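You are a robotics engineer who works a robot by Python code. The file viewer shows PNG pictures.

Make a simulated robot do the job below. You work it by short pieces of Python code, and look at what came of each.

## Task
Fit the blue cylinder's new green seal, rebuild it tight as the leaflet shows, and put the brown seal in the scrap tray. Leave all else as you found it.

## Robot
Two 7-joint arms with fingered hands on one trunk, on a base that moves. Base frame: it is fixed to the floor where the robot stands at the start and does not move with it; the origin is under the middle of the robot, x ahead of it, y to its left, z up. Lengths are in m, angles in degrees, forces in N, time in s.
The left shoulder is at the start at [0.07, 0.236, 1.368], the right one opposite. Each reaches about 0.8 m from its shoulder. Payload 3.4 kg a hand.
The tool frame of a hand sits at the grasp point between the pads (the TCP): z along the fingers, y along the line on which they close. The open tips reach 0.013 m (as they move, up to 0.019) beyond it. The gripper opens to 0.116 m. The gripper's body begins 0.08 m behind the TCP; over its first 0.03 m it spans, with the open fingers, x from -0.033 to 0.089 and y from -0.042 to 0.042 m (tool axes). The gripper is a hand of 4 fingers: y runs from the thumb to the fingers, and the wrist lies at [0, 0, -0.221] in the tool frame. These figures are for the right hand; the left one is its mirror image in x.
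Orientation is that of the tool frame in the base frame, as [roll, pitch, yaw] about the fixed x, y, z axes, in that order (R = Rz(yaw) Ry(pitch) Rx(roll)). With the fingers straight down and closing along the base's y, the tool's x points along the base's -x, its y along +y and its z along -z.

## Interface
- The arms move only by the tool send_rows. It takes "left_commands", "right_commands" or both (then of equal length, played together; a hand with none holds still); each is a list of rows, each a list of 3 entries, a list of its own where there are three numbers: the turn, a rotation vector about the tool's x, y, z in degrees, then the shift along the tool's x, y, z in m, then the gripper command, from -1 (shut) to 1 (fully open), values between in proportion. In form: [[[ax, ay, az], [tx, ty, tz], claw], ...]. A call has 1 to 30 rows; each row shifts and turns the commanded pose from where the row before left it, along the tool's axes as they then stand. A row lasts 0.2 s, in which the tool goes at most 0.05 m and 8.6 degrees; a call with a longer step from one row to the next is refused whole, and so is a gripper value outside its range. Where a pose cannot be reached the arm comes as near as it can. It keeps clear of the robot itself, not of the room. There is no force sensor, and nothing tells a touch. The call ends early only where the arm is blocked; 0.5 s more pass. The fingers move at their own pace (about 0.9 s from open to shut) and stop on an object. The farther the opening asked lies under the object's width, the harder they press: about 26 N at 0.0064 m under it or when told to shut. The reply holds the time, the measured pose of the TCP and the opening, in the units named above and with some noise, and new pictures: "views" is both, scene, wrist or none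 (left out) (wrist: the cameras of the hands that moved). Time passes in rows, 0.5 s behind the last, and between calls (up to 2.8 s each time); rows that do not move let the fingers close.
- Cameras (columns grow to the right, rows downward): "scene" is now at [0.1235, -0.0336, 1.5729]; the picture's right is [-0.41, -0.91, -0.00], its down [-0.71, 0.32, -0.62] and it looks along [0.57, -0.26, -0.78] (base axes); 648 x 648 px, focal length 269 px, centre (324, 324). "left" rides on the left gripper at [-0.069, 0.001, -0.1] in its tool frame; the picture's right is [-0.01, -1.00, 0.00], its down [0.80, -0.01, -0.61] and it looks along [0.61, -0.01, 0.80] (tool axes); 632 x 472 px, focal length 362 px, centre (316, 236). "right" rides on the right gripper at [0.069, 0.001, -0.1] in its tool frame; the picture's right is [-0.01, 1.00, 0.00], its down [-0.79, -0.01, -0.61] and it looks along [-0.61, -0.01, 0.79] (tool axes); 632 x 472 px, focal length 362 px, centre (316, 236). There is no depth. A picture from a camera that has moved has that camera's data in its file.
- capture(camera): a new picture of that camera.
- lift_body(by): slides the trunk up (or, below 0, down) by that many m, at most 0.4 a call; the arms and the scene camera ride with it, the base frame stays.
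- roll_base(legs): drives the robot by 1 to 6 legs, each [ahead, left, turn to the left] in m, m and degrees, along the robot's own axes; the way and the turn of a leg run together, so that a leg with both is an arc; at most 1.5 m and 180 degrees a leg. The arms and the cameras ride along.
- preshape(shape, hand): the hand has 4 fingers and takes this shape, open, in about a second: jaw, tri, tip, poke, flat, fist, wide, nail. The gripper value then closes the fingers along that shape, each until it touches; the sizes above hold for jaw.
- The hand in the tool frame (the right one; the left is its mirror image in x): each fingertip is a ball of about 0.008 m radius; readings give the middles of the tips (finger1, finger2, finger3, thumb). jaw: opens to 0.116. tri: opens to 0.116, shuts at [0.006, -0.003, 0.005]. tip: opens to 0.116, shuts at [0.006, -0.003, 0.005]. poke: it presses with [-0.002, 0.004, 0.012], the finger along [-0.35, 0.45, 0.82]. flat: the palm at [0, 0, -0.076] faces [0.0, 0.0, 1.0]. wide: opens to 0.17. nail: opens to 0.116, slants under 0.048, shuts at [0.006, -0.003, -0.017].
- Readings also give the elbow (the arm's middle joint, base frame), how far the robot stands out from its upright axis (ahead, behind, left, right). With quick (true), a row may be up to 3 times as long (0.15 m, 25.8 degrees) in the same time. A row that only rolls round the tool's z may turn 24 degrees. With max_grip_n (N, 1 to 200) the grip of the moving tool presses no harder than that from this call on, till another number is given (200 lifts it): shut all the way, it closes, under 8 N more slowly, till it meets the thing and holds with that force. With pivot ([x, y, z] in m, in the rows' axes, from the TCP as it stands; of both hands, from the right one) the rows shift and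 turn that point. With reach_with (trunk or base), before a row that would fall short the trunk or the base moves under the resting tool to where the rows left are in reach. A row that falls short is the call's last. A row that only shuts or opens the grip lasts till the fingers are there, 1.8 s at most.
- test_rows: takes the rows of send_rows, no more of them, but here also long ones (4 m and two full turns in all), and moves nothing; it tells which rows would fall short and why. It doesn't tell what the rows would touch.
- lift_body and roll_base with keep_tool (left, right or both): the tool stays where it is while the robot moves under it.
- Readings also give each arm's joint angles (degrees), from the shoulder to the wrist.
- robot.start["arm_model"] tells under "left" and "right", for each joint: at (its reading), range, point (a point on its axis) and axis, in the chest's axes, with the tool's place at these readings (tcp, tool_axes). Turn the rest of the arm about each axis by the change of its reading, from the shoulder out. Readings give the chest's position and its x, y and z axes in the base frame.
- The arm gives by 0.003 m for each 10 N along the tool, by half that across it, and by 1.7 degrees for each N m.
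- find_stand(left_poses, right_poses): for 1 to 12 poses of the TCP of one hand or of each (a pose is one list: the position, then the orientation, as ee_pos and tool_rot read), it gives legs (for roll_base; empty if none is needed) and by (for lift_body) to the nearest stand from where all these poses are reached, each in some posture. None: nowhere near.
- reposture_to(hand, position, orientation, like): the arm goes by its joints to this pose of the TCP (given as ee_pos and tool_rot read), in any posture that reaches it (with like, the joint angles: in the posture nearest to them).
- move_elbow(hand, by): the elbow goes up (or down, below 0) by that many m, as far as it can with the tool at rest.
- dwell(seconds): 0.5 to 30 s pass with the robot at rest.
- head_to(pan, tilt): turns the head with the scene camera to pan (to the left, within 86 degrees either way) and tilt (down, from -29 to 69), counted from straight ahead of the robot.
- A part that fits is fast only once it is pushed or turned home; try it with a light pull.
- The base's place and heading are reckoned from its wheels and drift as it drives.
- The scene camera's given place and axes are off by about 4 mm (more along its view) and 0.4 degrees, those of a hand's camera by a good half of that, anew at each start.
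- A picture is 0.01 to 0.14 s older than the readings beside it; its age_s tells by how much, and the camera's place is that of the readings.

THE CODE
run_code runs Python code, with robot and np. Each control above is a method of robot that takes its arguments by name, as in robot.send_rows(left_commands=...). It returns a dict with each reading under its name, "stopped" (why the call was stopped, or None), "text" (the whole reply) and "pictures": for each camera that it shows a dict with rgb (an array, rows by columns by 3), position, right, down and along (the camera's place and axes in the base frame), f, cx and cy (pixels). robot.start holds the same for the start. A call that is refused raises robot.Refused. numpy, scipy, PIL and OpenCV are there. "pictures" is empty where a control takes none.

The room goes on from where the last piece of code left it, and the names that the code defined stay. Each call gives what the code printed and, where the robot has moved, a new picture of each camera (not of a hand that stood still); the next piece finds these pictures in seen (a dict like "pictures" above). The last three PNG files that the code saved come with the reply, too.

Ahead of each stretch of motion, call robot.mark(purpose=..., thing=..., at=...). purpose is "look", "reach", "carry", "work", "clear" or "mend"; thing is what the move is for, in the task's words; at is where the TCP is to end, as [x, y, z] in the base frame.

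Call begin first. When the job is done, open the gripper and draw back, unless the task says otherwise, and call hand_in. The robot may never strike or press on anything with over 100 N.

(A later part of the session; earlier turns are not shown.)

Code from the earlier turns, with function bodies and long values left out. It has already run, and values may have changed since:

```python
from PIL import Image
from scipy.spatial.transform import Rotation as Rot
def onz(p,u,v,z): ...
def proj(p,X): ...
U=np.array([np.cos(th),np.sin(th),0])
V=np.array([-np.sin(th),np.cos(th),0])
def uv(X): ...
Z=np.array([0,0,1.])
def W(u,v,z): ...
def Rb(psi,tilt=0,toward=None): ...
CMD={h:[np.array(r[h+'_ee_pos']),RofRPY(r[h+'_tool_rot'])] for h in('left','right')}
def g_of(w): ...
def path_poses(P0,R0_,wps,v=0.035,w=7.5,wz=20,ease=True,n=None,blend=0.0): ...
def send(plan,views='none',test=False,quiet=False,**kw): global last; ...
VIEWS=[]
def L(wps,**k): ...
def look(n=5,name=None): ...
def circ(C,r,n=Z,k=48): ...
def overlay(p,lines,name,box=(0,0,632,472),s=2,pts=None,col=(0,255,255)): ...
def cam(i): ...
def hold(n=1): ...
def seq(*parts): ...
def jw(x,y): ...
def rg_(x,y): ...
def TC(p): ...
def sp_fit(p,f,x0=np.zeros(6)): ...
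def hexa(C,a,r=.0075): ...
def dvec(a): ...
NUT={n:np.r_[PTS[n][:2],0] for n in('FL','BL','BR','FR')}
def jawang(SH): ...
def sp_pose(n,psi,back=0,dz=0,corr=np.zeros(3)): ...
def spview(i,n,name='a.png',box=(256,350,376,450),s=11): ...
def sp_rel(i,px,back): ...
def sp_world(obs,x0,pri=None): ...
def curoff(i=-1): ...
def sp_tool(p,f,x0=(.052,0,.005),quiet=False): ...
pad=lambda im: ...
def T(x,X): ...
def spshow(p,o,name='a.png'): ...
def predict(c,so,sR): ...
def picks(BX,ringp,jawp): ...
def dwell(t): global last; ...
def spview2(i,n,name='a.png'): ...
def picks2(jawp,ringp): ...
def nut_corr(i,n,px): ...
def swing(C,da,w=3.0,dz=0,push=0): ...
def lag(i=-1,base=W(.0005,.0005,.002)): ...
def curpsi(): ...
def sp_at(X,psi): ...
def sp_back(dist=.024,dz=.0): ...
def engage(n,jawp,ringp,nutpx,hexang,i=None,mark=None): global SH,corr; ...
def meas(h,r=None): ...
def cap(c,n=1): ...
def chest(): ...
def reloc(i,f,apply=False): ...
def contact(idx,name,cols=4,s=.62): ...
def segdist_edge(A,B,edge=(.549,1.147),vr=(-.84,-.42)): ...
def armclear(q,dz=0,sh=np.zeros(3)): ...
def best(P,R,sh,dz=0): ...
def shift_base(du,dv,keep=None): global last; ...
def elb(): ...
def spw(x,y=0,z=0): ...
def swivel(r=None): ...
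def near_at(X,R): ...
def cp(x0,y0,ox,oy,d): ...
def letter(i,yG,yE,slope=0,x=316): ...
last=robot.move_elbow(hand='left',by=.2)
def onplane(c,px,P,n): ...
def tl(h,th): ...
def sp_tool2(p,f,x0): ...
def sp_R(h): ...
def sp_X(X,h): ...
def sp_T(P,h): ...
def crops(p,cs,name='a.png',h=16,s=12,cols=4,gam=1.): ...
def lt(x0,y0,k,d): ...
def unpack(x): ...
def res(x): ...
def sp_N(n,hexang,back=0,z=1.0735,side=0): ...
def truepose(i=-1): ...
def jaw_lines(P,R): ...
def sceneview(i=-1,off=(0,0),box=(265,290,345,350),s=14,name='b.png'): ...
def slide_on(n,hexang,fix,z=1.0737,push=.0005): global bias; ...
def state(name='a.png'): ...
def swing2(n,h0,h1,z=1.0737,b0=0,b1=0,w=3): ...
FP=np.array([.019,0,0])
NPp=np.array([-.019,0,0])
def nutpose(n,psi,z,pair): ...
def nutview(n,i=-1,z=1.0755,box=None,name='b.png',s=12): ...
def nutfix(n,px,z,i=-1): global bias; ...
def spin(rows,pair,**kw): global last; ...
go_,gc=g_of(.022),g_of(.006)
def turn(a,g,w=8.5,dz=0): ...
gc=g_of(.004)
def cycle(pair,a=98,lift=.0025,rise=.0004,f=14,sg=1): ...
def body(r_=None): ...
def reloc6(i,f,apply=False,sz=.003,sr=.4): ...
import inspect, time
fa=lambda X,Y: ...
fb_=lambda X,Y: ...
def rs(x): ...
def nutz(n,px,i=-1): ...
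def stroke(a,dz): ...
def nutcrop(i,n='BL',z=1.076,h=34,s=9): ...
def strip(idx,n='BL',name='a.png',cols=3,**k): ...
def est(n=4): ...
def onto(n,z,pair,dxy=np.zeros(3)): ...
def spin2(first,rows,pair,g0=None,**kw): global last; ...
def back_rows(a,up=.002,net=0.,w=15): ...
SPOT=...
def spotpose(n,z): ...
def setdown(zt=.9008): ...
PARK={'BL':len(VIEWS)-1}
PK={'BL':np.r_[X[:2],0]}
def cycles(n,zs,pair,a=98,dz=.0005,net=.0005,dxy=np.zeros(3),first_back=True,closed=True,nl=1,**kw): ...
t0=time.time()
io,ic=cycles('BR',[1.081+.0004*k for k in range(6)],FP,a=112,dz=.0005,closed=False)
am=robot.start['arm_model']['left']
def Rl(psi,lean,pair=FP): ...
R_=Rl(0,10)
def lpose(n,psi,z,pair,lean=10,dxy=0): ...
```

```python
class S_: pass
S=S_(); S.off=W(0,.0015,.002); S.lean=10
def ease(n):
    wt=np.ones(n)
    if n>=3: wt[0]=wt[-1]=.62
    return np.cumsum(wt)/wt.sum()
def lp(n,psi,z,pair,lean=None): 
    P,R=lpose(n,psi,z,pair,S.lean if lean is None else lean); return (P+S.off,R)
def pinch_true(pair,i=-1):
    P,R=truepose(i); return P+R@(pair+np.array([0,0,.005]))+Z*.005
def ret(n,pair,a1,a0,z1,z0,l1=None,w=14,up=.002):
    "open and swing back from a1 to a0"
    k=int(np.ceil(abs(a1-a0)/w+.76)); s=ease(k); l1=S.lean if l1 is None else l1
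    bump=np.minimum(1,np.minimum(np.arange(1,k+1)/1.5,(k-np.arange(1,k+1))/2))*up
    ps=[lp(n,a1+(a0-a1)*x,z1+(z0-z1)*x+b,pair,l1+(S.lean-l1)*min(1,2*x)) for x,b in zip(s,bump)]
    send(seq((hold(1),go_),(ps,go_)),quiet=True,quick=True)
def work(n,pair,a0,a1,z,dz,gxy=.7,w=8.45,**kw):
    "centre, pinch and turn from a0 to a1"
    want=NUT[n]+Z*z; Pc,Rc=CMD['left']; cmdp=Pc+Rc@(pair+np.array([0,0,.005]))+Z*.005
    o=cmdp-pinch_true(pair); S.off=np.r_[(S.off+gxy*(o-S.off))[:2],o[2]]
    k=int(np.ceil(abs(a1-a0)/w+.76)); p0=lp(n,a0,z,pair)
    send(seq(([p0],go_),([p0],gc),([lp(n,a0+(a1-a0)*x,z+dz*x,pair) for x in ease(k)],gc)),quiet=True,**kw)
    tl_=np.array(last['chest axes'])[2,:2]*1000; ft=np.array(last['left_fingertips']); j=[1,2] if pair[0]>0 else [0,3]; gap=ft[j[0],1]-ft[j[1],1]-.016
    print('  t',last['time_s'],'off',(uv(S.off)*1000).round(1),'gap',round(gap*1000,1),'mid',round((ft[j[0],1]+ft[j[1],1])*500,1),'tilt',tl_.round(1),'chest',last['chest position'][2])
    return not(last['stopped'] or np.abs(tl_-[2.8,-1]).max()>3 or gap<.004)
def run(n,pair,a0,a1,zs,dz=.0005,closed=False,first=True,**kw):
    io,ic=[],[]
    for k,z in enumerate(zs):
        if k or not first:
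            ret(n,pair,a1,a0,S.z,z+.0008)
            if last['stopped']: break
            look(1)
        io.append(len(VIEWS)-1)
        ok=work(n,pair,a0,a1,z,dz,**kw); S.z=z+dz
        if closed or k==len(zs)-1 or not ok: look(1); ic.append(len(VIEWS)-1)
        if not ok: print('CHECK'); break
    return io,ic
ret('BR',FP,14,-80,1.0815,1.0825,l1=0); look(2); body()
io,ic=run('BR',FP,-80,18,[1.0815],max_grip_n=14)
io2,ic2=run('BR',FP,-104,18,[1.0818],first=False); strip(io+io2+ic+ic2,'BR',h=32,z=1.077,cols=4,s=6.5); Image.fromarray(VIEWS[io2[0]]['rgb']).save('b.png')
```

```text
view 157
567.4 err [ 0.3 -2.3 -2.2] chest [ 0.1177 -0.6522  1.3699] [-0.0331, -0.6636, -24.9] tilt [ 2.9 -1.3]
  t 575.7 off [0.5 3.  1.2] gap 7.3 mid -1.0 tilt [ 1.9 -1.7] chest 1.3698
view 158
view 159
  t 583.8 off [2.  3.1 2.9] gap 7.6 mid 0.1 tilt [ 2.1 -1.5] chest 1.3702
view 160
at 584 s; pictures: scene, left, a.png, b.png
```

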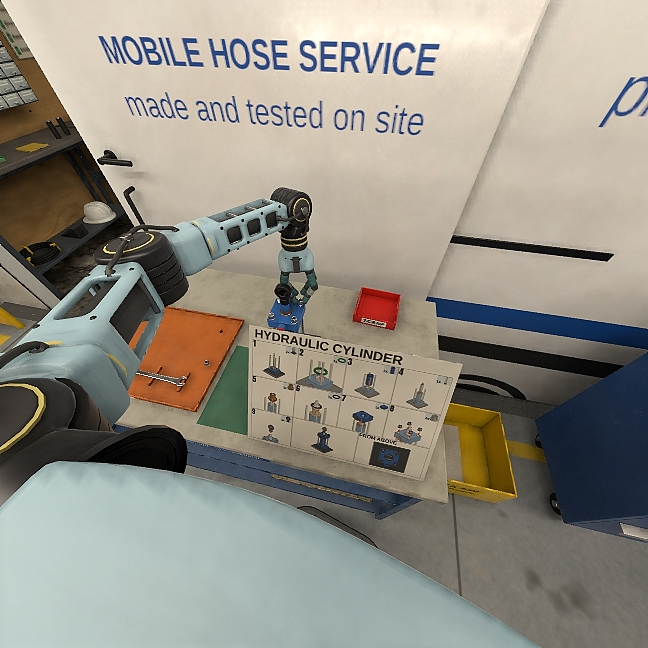

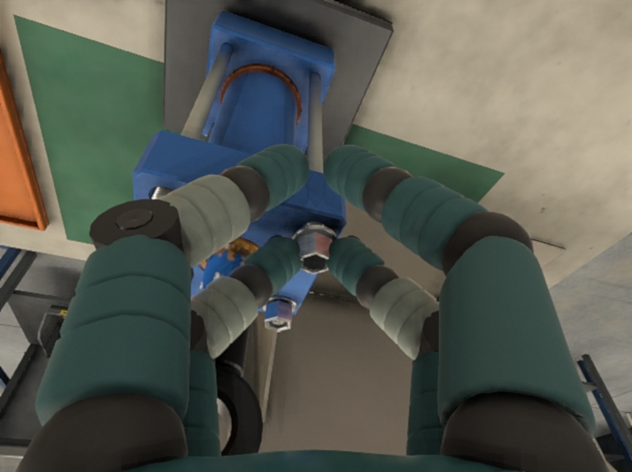

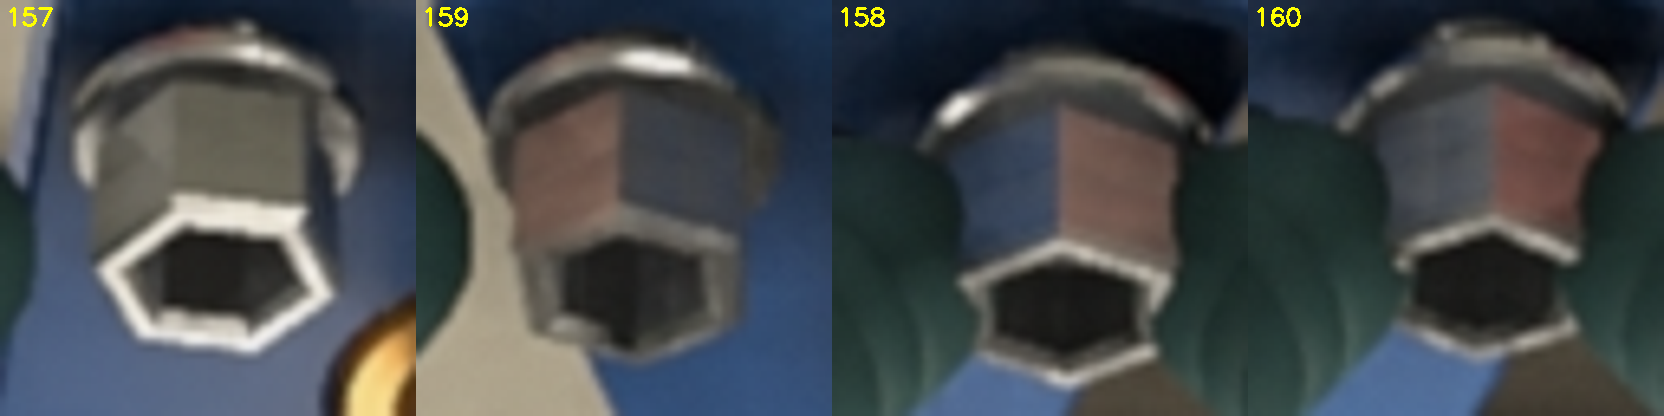

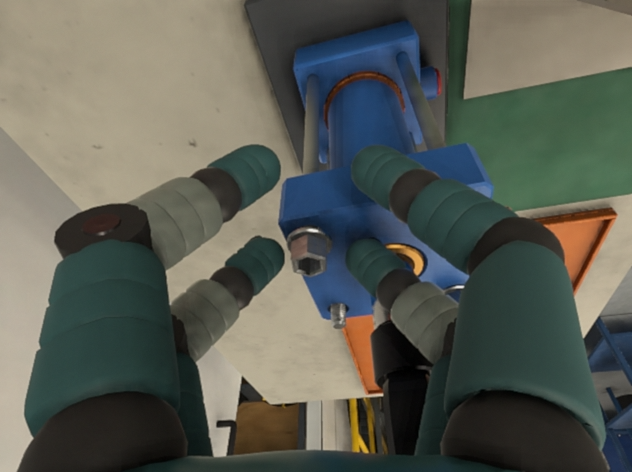

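```python
io,ic=run('BR',FP,-102,20,[1.0826,1.083],first=False,dz=.0007)
P,R=CMD['left']; robot.mark(purpose='carry',thing='flange nut',at=[float(x) for x in P+Z*.012])
L([(P+Z*.003,R)],n=2); look(1); body(); strip(io+ic+[len(VIEWS)-1],'BR',h=32,z=1.078,cols=4,s=6.5)
```

```text
view 161
  t 591.7 off [2.2 3.1 2.6] gap 8.4 mid -0.2 tilt [ 2.5 -1.9] chest 1.3725
view 162
  t 603.8 off [2.6 3.3 3.7] gap 5.9 mid -0.6 tilt [ 2.5 -1.4] chest 1.3721
view 163
left uvz [ 0.7185 -0.4765  1.0861] err mm [-2.8 -3.4 -1. ] rot err [-0.1  -0.01  0.45] w 0.0097 q [76.0, 42.0, -78.0, 62.6, -92.5, 93.3, -37.3] chest z 1.3711 
view 164
604.7 err [-2.8 -3.4 -1. ] chest [ 0.1182 -0.652   1.3711] [-0.0331, -0.6636, -24.9] tilt [ 3.  -1.1]
at 605 s; pictures: scene, left, a.png
```

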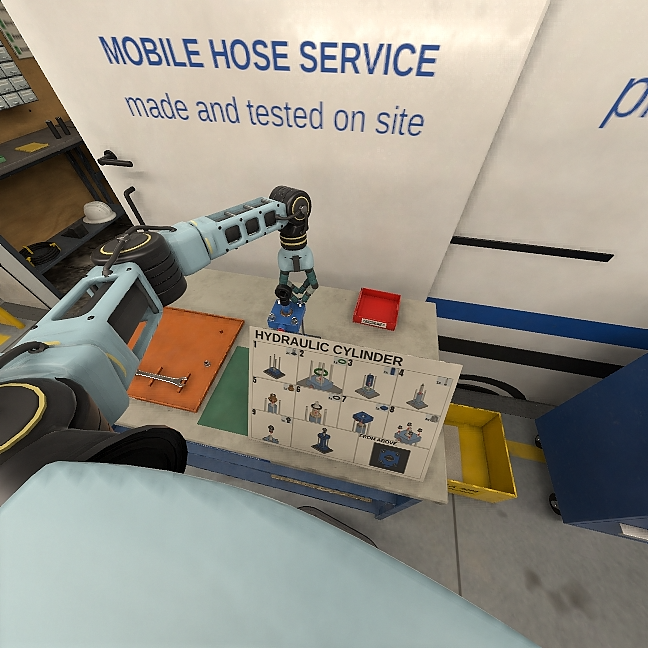

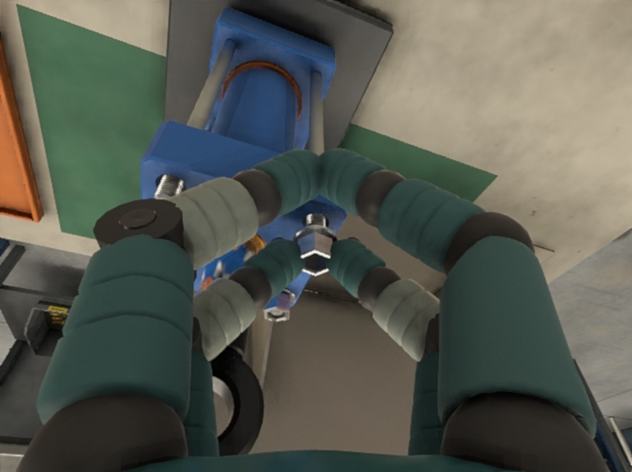

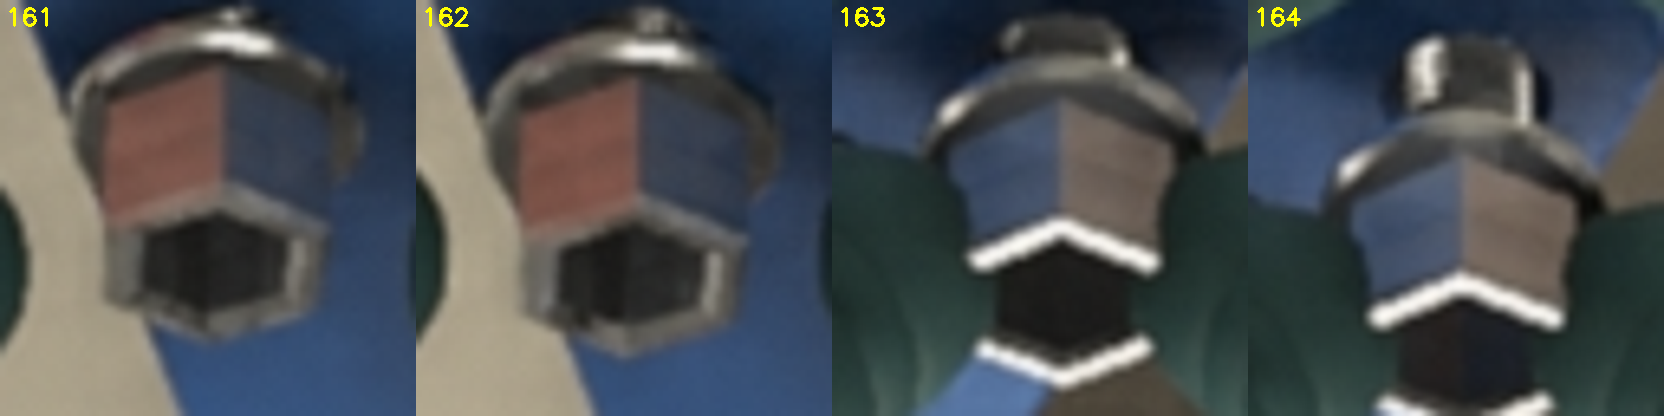

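```python
SPOT['BR']=(W(.622,-.218,0),20,FP)
P,R=CMD['left']; T1=spotpose('BR',.912); T1=(T1[0]+S.off*[1,1,0],T1[1])
robot.mark(purpose='carry',thing='flange nut',at=[float(x) for x in spotpose('BR',.901)[0]])
up=path_poses(P,R,[(P+Z*.010,R)],n=2)
way=path_poses(P+Z*.010,R,[(W(.74,-.46,1.112),Rl(20,5)),(W(.735,-.385,1.11),Rb(20)),(T1[0]+Z*.06+U*.01,T1[1]),T1],v=.038,blend=.7)
send(seq((up+way,gc))); p=look(2); overlay(VIEWS[-1],[],'a.png',(256,200,376,300),6)
```

```text
left uvz [ 0.6395 -0.2116  0.9091] err mm [-2.9 -3.4 -2.9] rot err [-0.22  0.17  0.43] w 0.0097 q [52.2, 69.8, -85.3, 64.1, -87.6, 56.7, -64.3] chest z 1.3712 
view 165
at 609 s; pictures: scene, left, a.png
```

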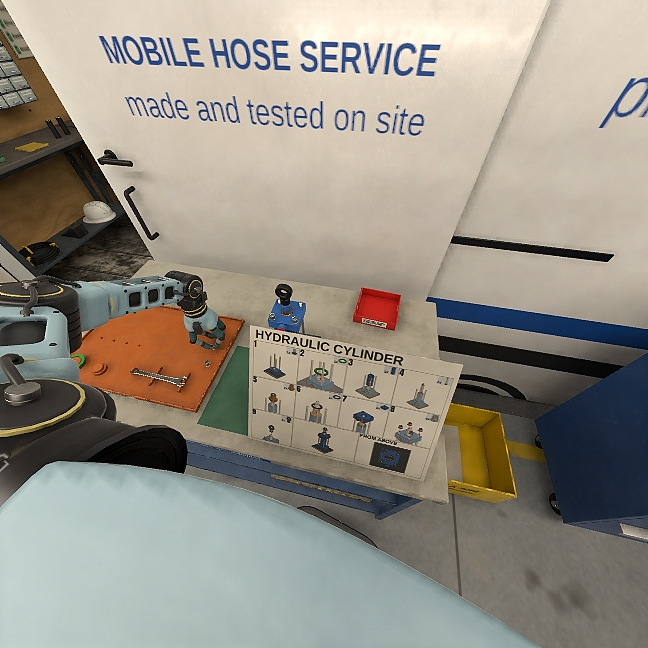

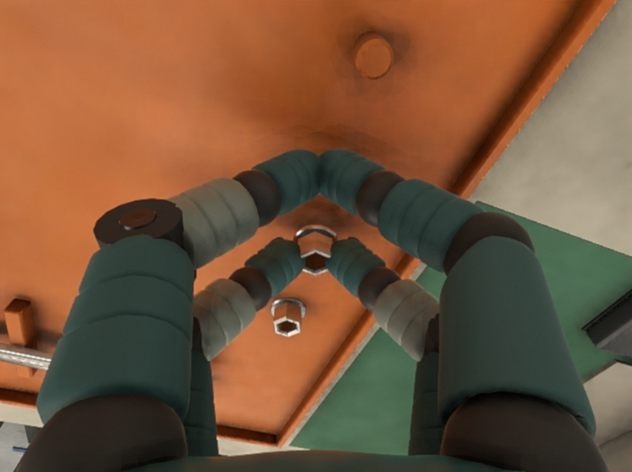

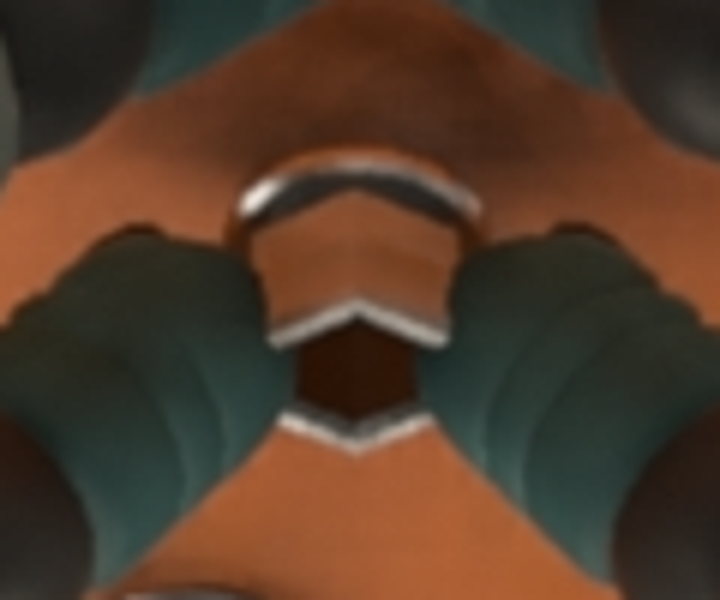

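```python
setdown(); PARK['BR']=len(VIEWS)-1
overlay(VIEWS[-1],[],'a.png',(256,200,376,350),6)
S.lean=9
P,R=CMD['left']; pre=lp('FL',-100,1.092,NPp); pre=(pre[0]+V*.006,pre[1])
robot.mark(purpose='reach',thing='flange nut',at=[float(x) for x in lp('FL',-100,1.079,NPp)[0]])
poses=path_poses(P,R,[(P+Z*.03,R),(W(.64,-.30,1.06),Rl(-60,4,NPp)),(pre[0]+V*.035+Z*.015,pre[1]),pre],v=.04,w=8.3,blend=.8)
print(len(poses)); send(seq((poses,go_))); p=look(2,'b.png')
```

```text
left uvz [ 0.6383 -0.2123  0.9003] err mm [-4.1 -4.  -3.7] rot err [-0.22  0.17  0.43] w 0.0203 q [51.4, 68.6, -85.4, 62.3, -87.2, 55.9, -64.9] chest z 1.3712 
view 166
18
left uvz [ 0.6471 -0.4012  1.0893] err mm [-1.  -3.9 -3.4] rot err [-0.22 -0.01  0.15] w 0.021 q [69.6, 72.8, -76.3, 96.9, -88.4, 80.7, -154.7] chest z 1.3716 
view 167
at 615 s; pictures: scene, left, a.png, b.png
```

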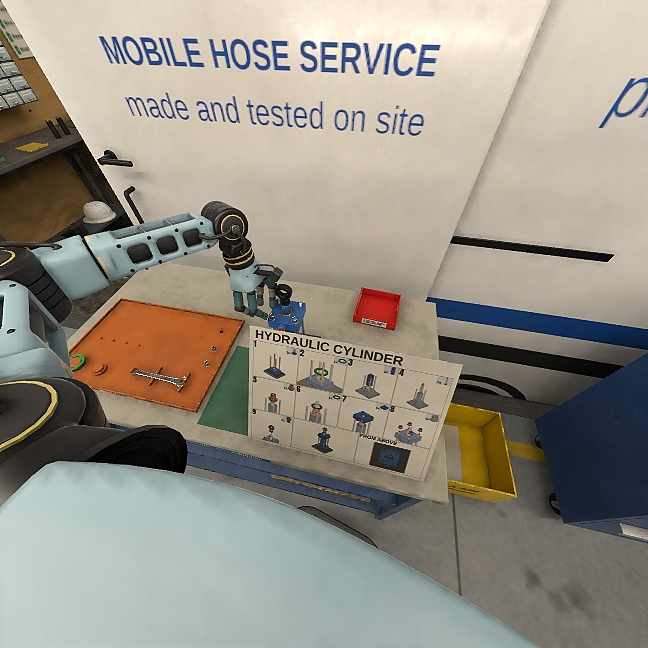

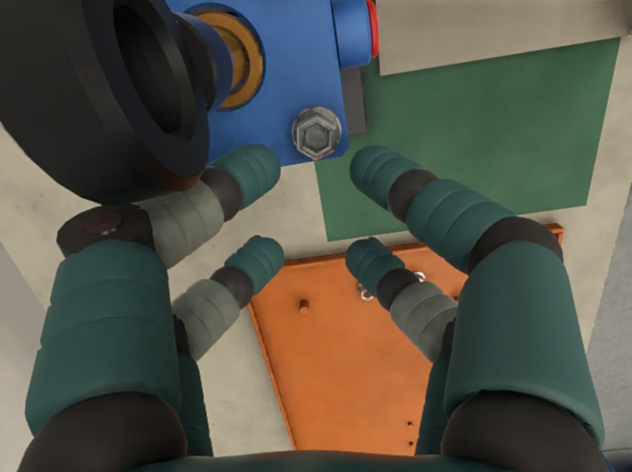

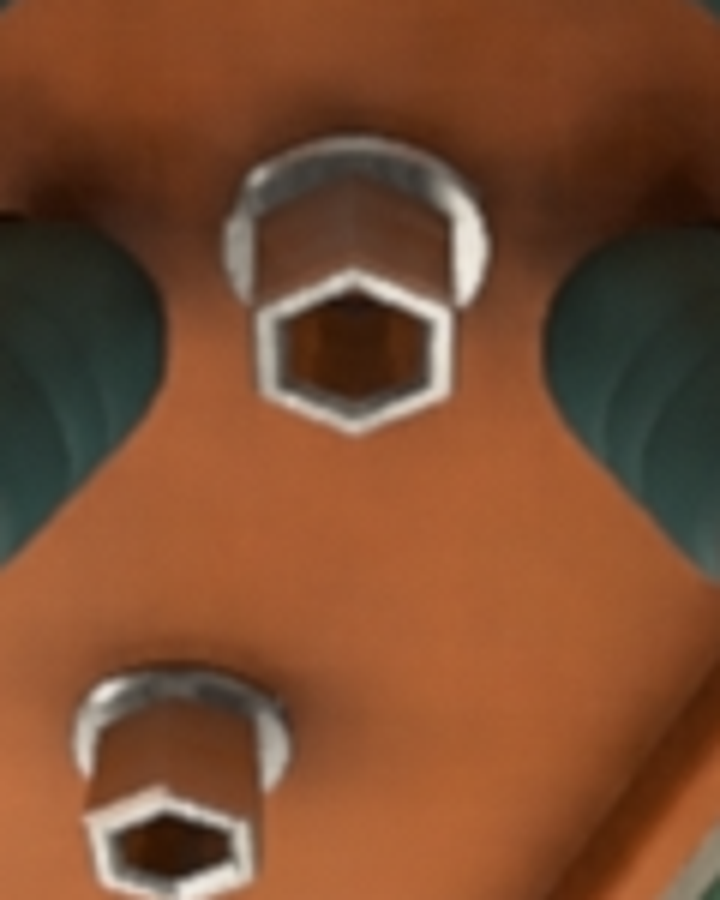

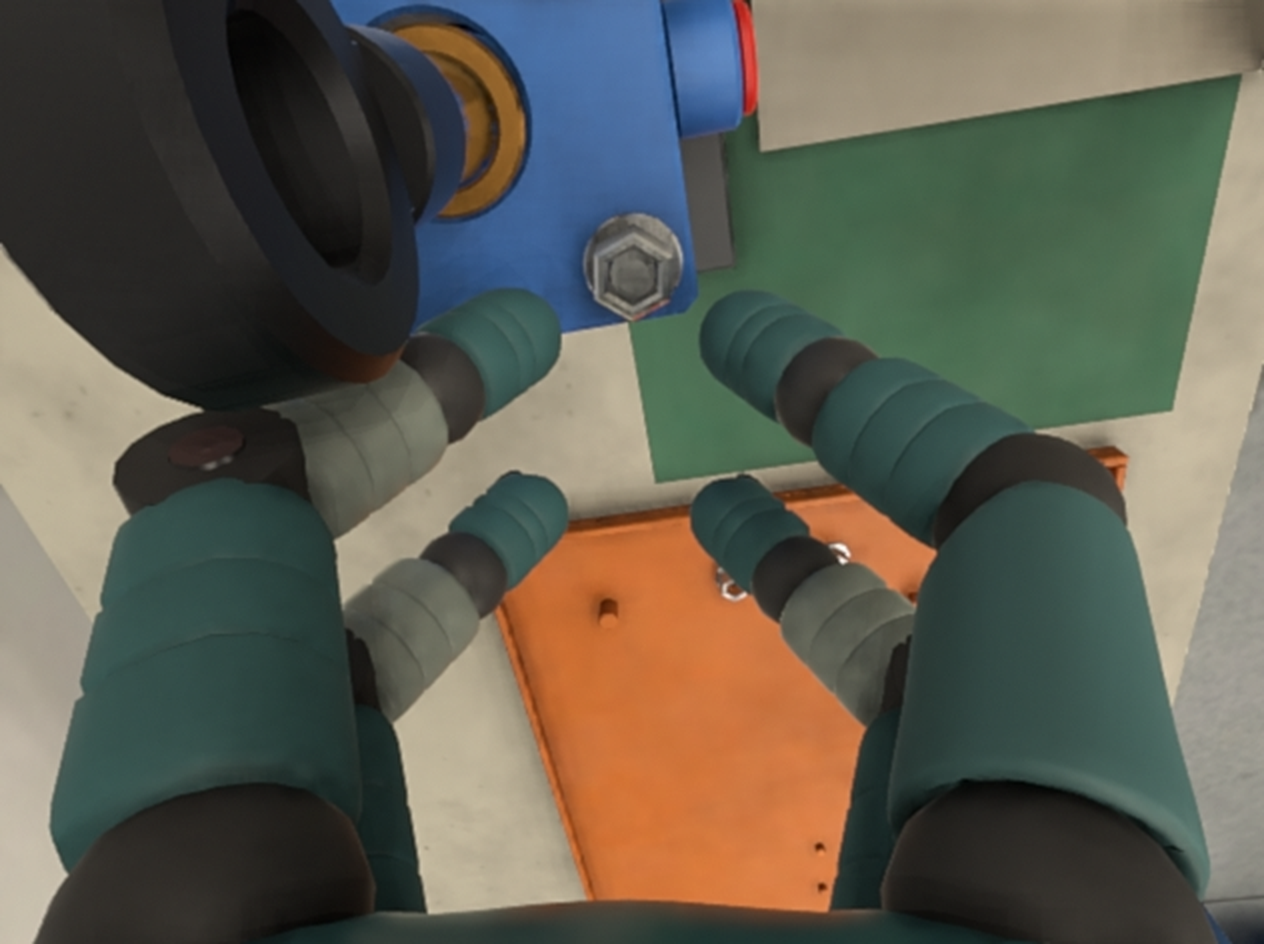

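```python
VIEWS[166]['load']=20; X=onz(cam(166),256+355/6,200+352/6,.8985); PK['BR']=np.r_[X[:2],0]; print('parked BR',uv(X))
VIEWS[167]['load']=20; X=onz(cam(167),316.3,135.7,1.0757); print('FL seen',uv(X),uv(NUT['FL'])); NUT['FL']=(NUT['FL']+np.r_[X[:2],0]*2)/3
def settle_off(pair):
    Pc,Rc=CMD['left']; S.off=Pc+Rc@(pair+np.array([0,0,.005]))+Z*.005-pinch_true(pair); print('off',(uv(S.off)*1000).round(1))
settle_off(NPp)
tg=lp('FL',-97,1.0805,NPp)
send(seq((path_poses(*CMD['left'],[(tg[0]+Z*.004,tg[1]),tg],n=3),go_)),quiet=True); look(2); body()
robot.mark(purpose='work',thing='flange nut',at=[float(x) for x in lp('FL',23,1.084,NPp)[0]])
io,ic=run('FL',NPp,-97,23,[1.0788,1.079],closed=True,dz=.0004); contact(io+ic,'a.png',cols=2,s=1)
```

```text
parked BR [ 0.6229 -0.2183  0.8985]
FL seen [ 0.6417 -0.4272  1.0757] [ 0.6421 -0.4258  0.    ]
off [1.8 4.4 3.5]
view 168
615.9 err [-0.4 -3.2 -3.9] chest [ 0.117  -0.651   1.3716] [-0.0331, -0.6636, -24.9] tilt [ 2.7 -0.6]
  t 620.3 off [1.1 4.6 3.7] gap 7.1 mid -0.3 tilt [ 2.9 -1.4] chest 1.3705
view 169
view 170
  t 628.4 off [1.5 4.5 2. ] gap 3.3 mid -0.6 tilt [ 2.6 -1.3] chest 1.3725
view 171
CHECK
at 628 s; pictures: scene, left, a.png
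```

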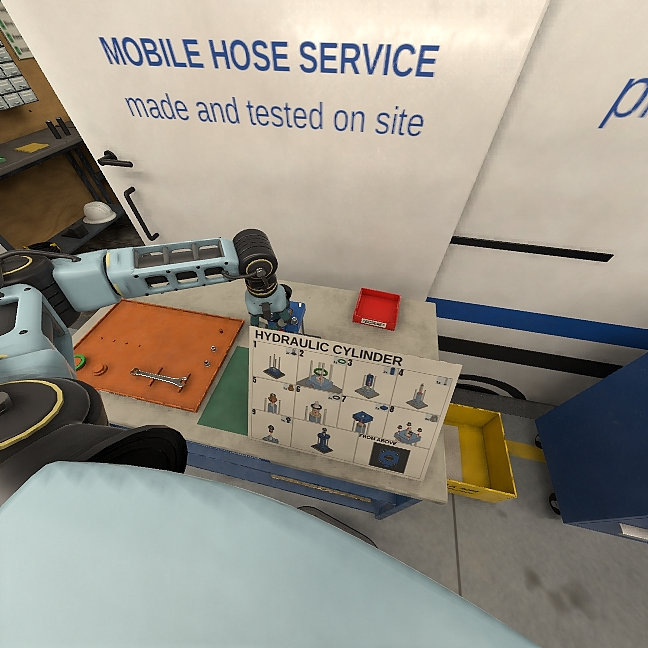

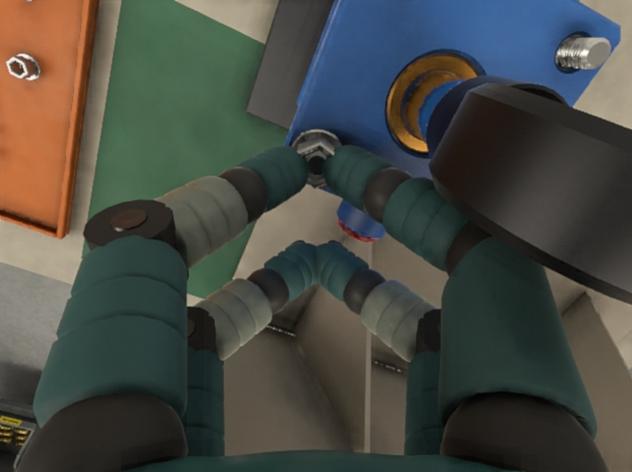

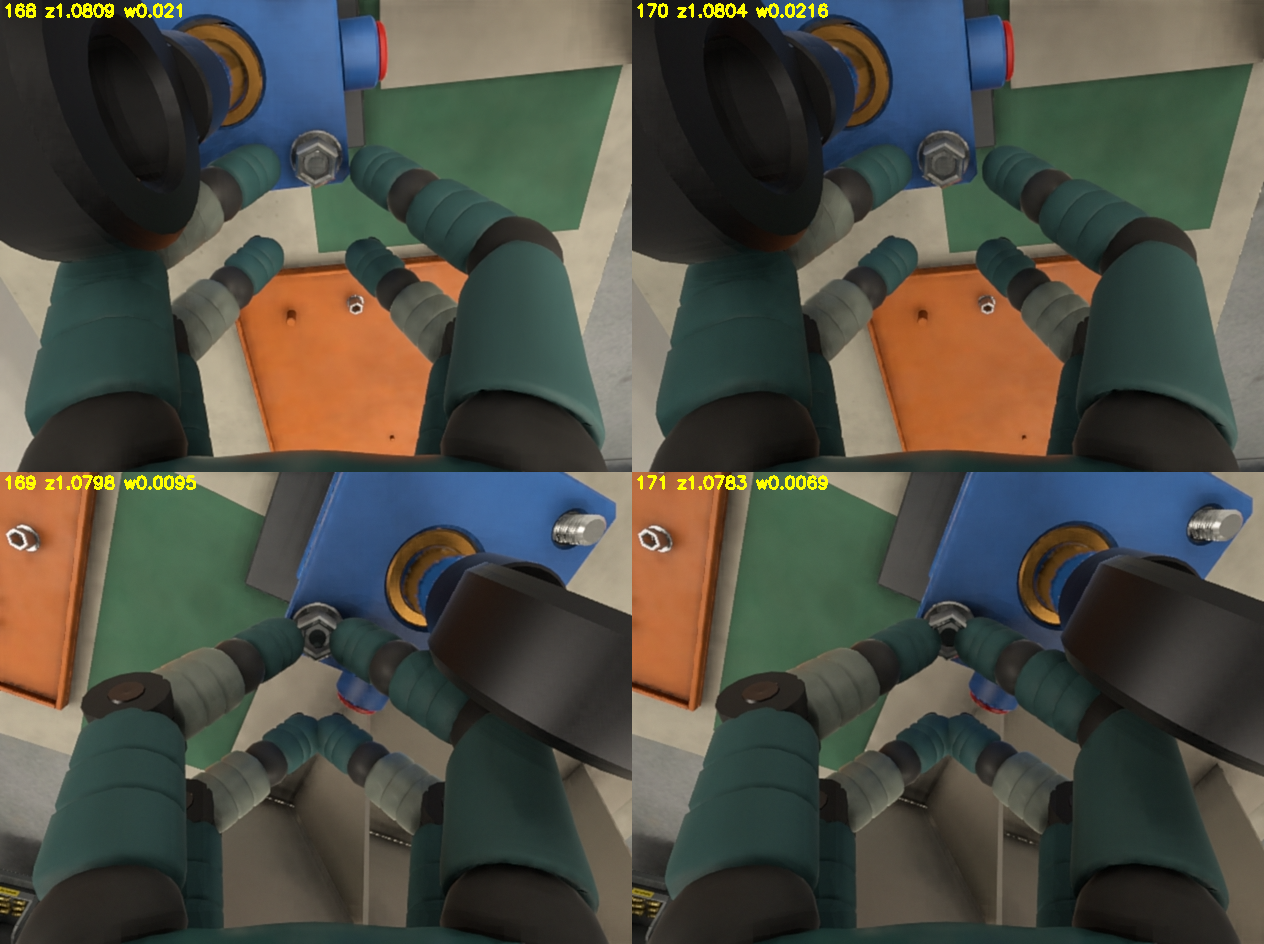

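```python
tc=TC(VIEWS[170]); ims=[]
for i in (168,170,169,171):
    VIEWS[i]['load']=20; c=cam(i); ft=np.array(VIEWS[i]['tips']); ls=[]
    for j in (0,3):
        d=ft[j]-tc['position']; ls.append(proj(tc,circ(ft[j],.008,d)))
    ls.append(proj(c,circ(NUT['FL']+Z*1.076,.0065)))
    ims.append(overlay(VIEWS[i],ls,None,(256,120,376,200),6.5)); print(i,uv(pinch_true(NPp,i)).round(4),(ft[[0,3]]*1000).round(1).tolist())
Image.fromarray(np.vstack([np.hstack(ims[:2]),np.hstack(ims[2:])])).save('a.png')
```

```text
168 [ 0.6428 -0.4271  1.0803] [[-19.7, 18.9, 5.3], [-18.7, -19.2, 4.3]]
170 [ 0.6411 -0.4266  1.0815] [[-18.6, 18.5, 5.1], [-19.6, -18.7, 5.8]]
169 [ 0.6409 -0.4266  1.0791] [[-19.2, 11.3, 4.3], [-18.9, -11.8, 3.5]]
171 [ 0.6403 -0.4265  1.0778] [[-19.1, 9.1, 2.3], [-19.0, -10.2, 4.3]]
at 628 s; pictures: a.png
```

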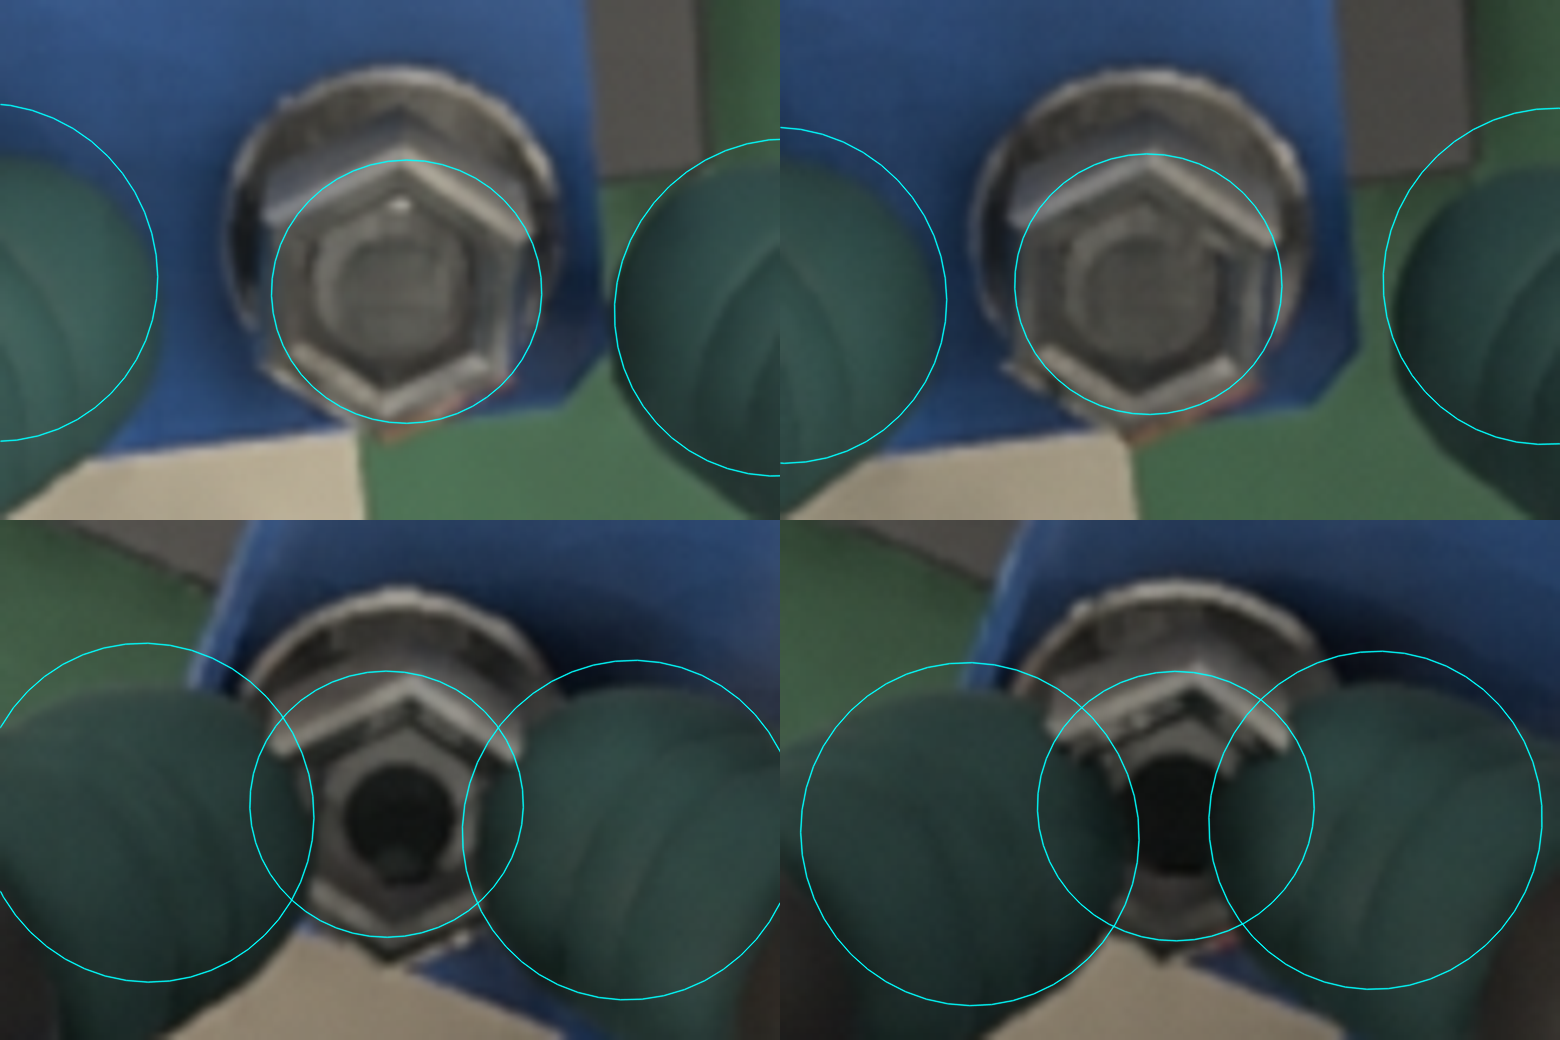

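```python
NPp=np.array([-.018,0,0]); gc=g_of(.007)
io,ic=run('FL',NPp,-97,23,[1.0792,1.0795],first=False,closed=True,dz=.0004); strip(io+ic,'FL',h=32,z=1.076,cols=4,s=6.5); print(last['left_fingertips'])
```

```text
view 172
  t 636.5 off [2.8 4.  4.4] gap 9.2 mid -0.1 tilt [ 2.9 -0.9] chest 1.3698
view 173
view 174
  t 644.3 off [2.  3.1 3.6] gap 7.3 mid 0.7 tilt [ 3.4 -0.8] chest 1.3713
view 175
[[-0.0192, 0.0124, 0.0043], [0.0188, 0.005, 0.0005], [0.0186, -0.0058, 0.0006], [-0.0188, -0.0109, 0.0038]]
at 644 s; pictures: scene, left, a.png
```

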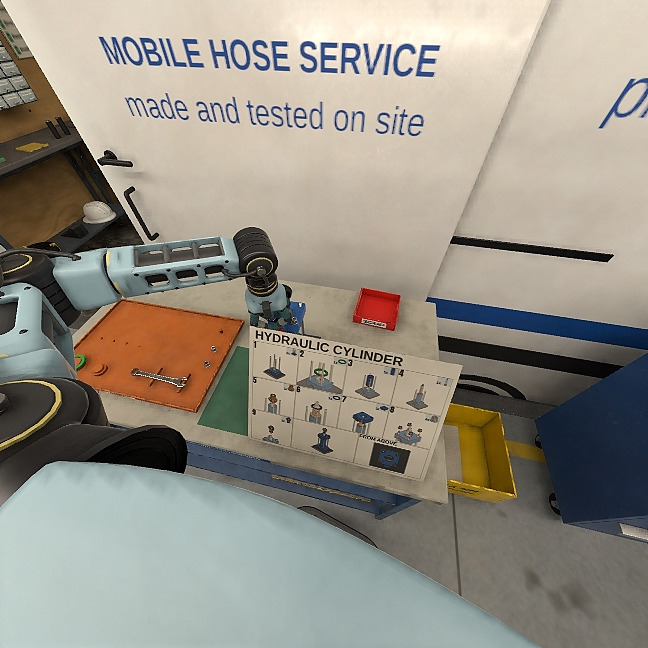

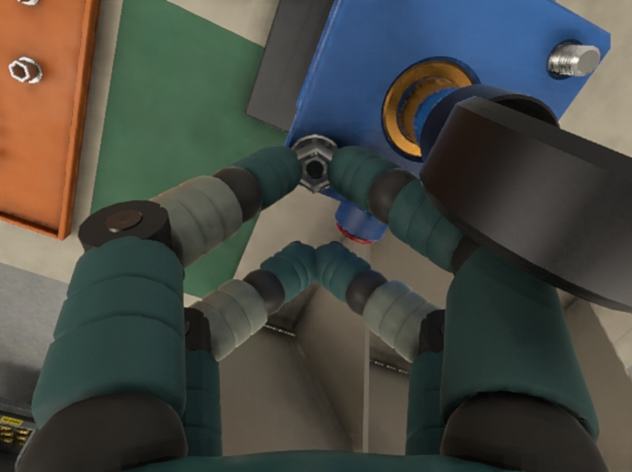

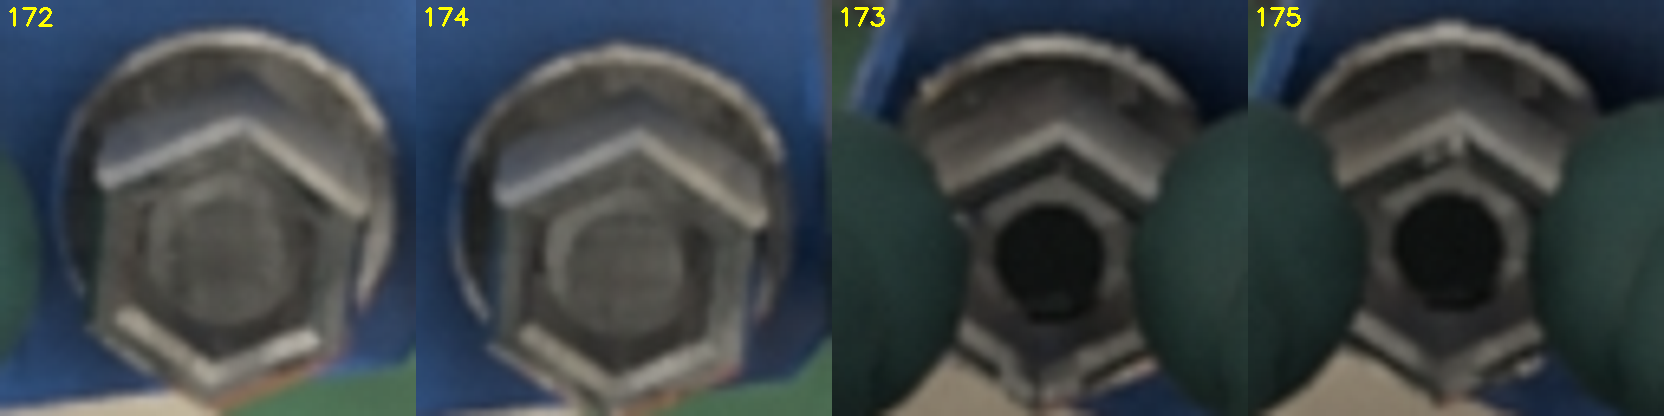

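```python
t0=time.time()
io,ic=run('FL',NPp,-97,23,[1.0798+.0004*k for k in range(10)],first=False,dz=.0005); strip([174]+io+ic,'FL',h=30,z=1.078,cols=4,s=6.5); print(time.time()-t0)
```

```text
view 176
  t 652.2 off [1.4 3.7 3.5] gap 6.7 mid -0.1 tilt [ 2.8 -1.7] chest 1.3725
view 177
  t 660.1 off [1.6 2.3 3.5] gap 7.2 mid -0.6 tilt [ 2.5 -0.7] chest 1.3674
view 178
  t 668.4 off [1.9 2.7 4.1] gap 8.6 mid 0.2 tilt [ 3.  -0.6] chest 1.3712
view 179
  t 676.1 off [2.3 2.4 2.8] gap 7.6 mid -0.3 tilt [ 2.4 -0.7] chest 1.3719
view 180
  t 684.1 off [2.3 2.6 2.7] gap 8.4 mid 0.0 tilt [ 2. -1.] chest 1.3681
view 181
  t 691.9 off [1.9 2.2 3. ] gap 7.8 mid 0.4 tilt [ 2.5 -1.1] chest 1.3697
view 182
  t 700.1 off [0.9 0.6 2.5] gap 7.3 mid -0.1 tilt [ 2.2 -0.7] chest 1.3719
view 183
  t 709.1 off [0.9 0.9 4.6] gap 9.3 mid 0.8 tilt [ 2.5 -0.9] chest 1.3682
view 184
  t 716.8 off [0.8 0.7 4. ] gap 9.7 mid 0.7 tilt [ 2. -1.] chest 1.3699
view 185
  t 724.6 off [-0.2 -0.8  5.1] gap 6.8 mid -0.9 tilt [ 2.5 -0.2] chest 1.3708
view 186
151.18818545341492
at 725 s; pictures: scene, left, a.png
```

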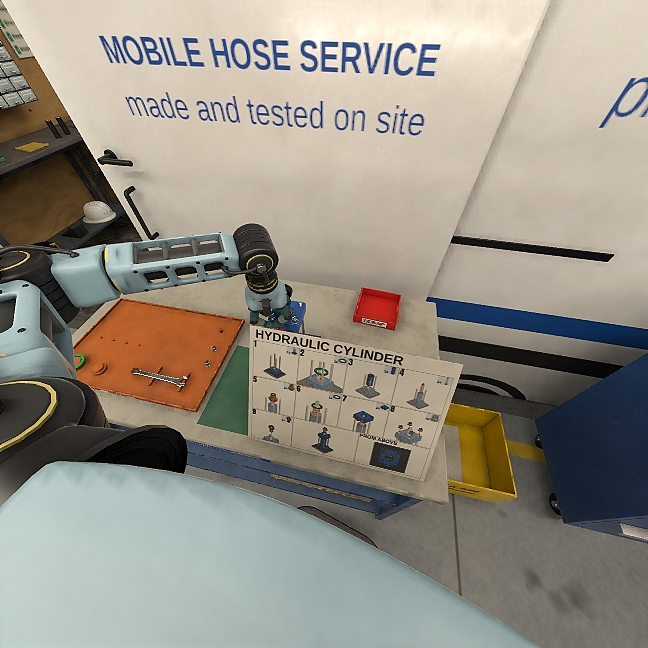

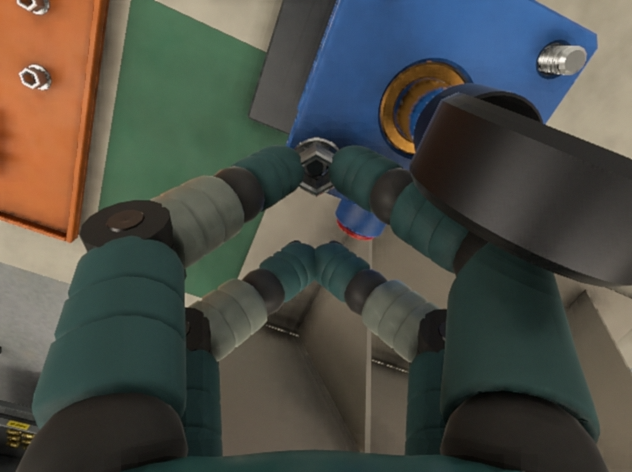

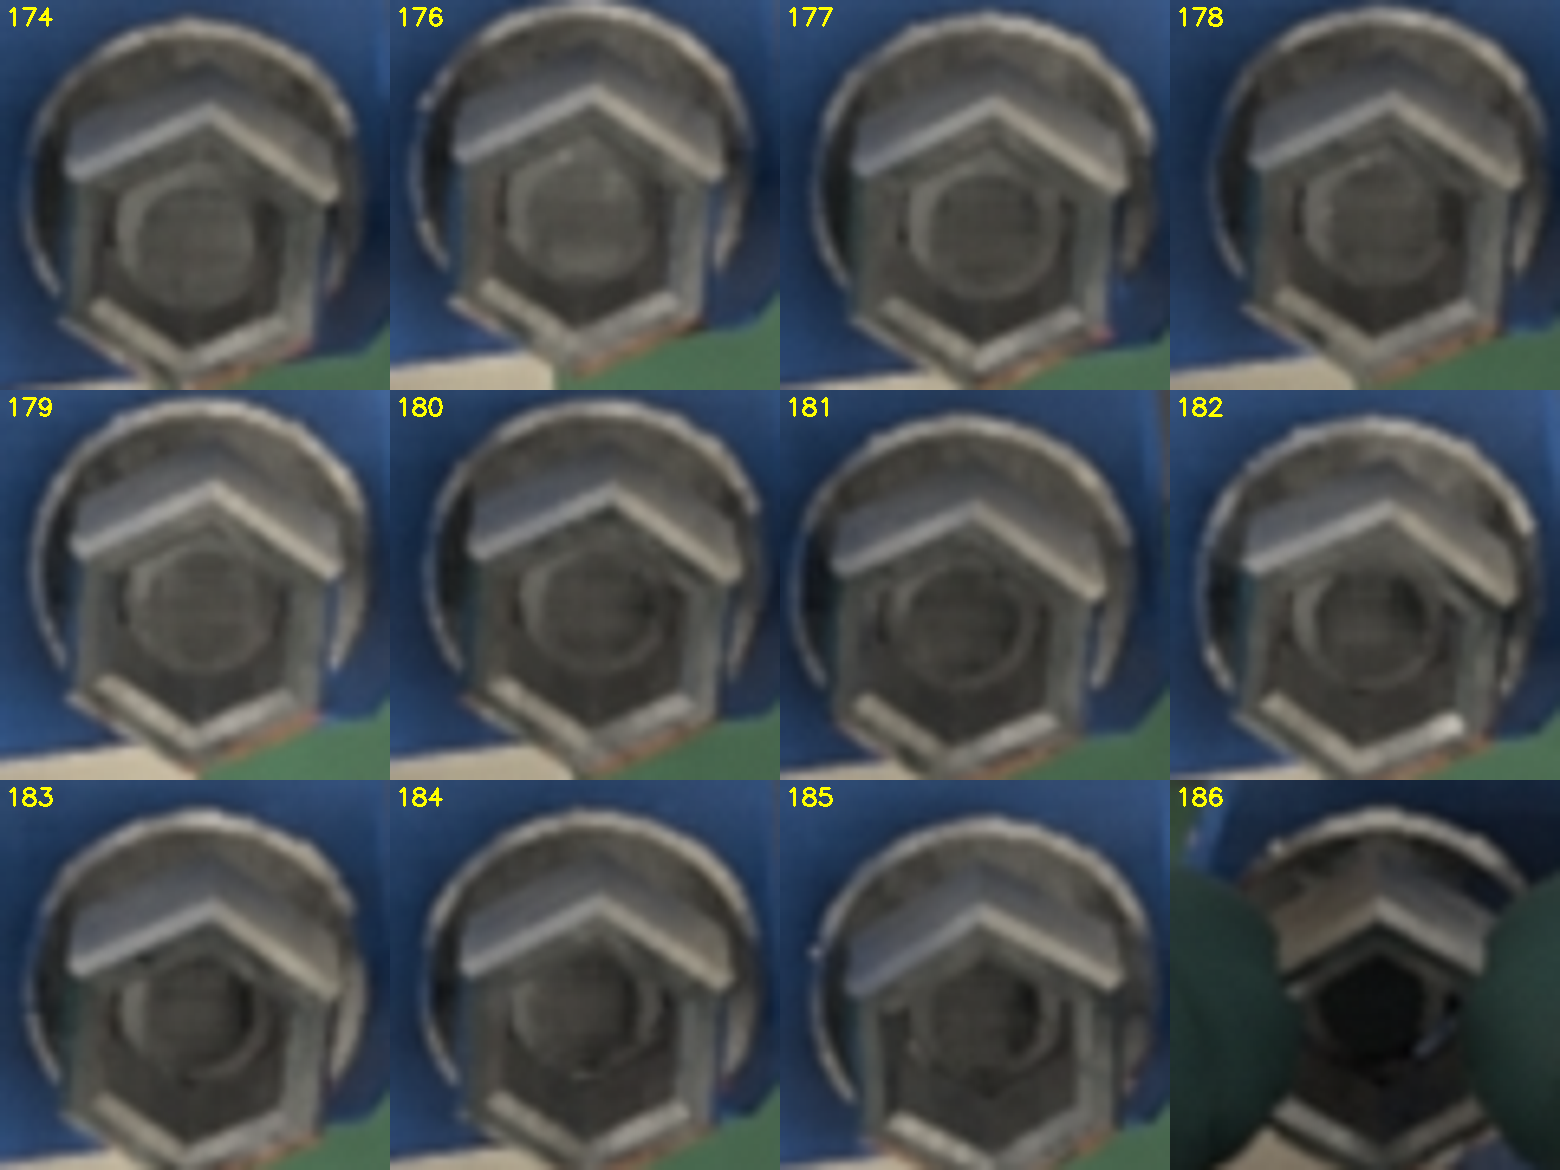

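```python
io,ic=run('FL',NPp,-97,23,[1.0836],first=False,dz=.0008)
P,R=CMD['left']; robot.mark(purpose='carry',thing='flange nut',at=[float(x) for x in P+Z*.012])
L([(P+Z*.003,R)],n=2); look(1); body(); strip(io+ic+[len(VIEWS)-1],'FL',h=36,z=1.078,cols=3,s=6.5); print(uv(pinch_true(NPp)))
```

```text
view 187
  t 732.7 off [-0.8 -0.5  3.4] gap 6.8 mid 0.5 tilt [ 2.5 -0.7] chest 1.3737
view 188
left uvz [ 0.6254 -0.4333  1.0816] err mm [ 1.5  1.1 -6.3] rot err [ 0.28 -0.46 -0.44] w 0.0108 q [68.1, 70.6, -78.3, 114.0, -109.8, 83.0, -10.9] chest z 1.3737 
view 189
733.5 err [ 1.5  1.1 -6.3] chest [ 0.1173 -0.65    1.3737] [-0.0331, -0.6636, -24.9] tilt [ 2.4 -0.3]
[ 0.6431 -0.4266  1.0848]
at 733 s; pictures: scene, a.png
```

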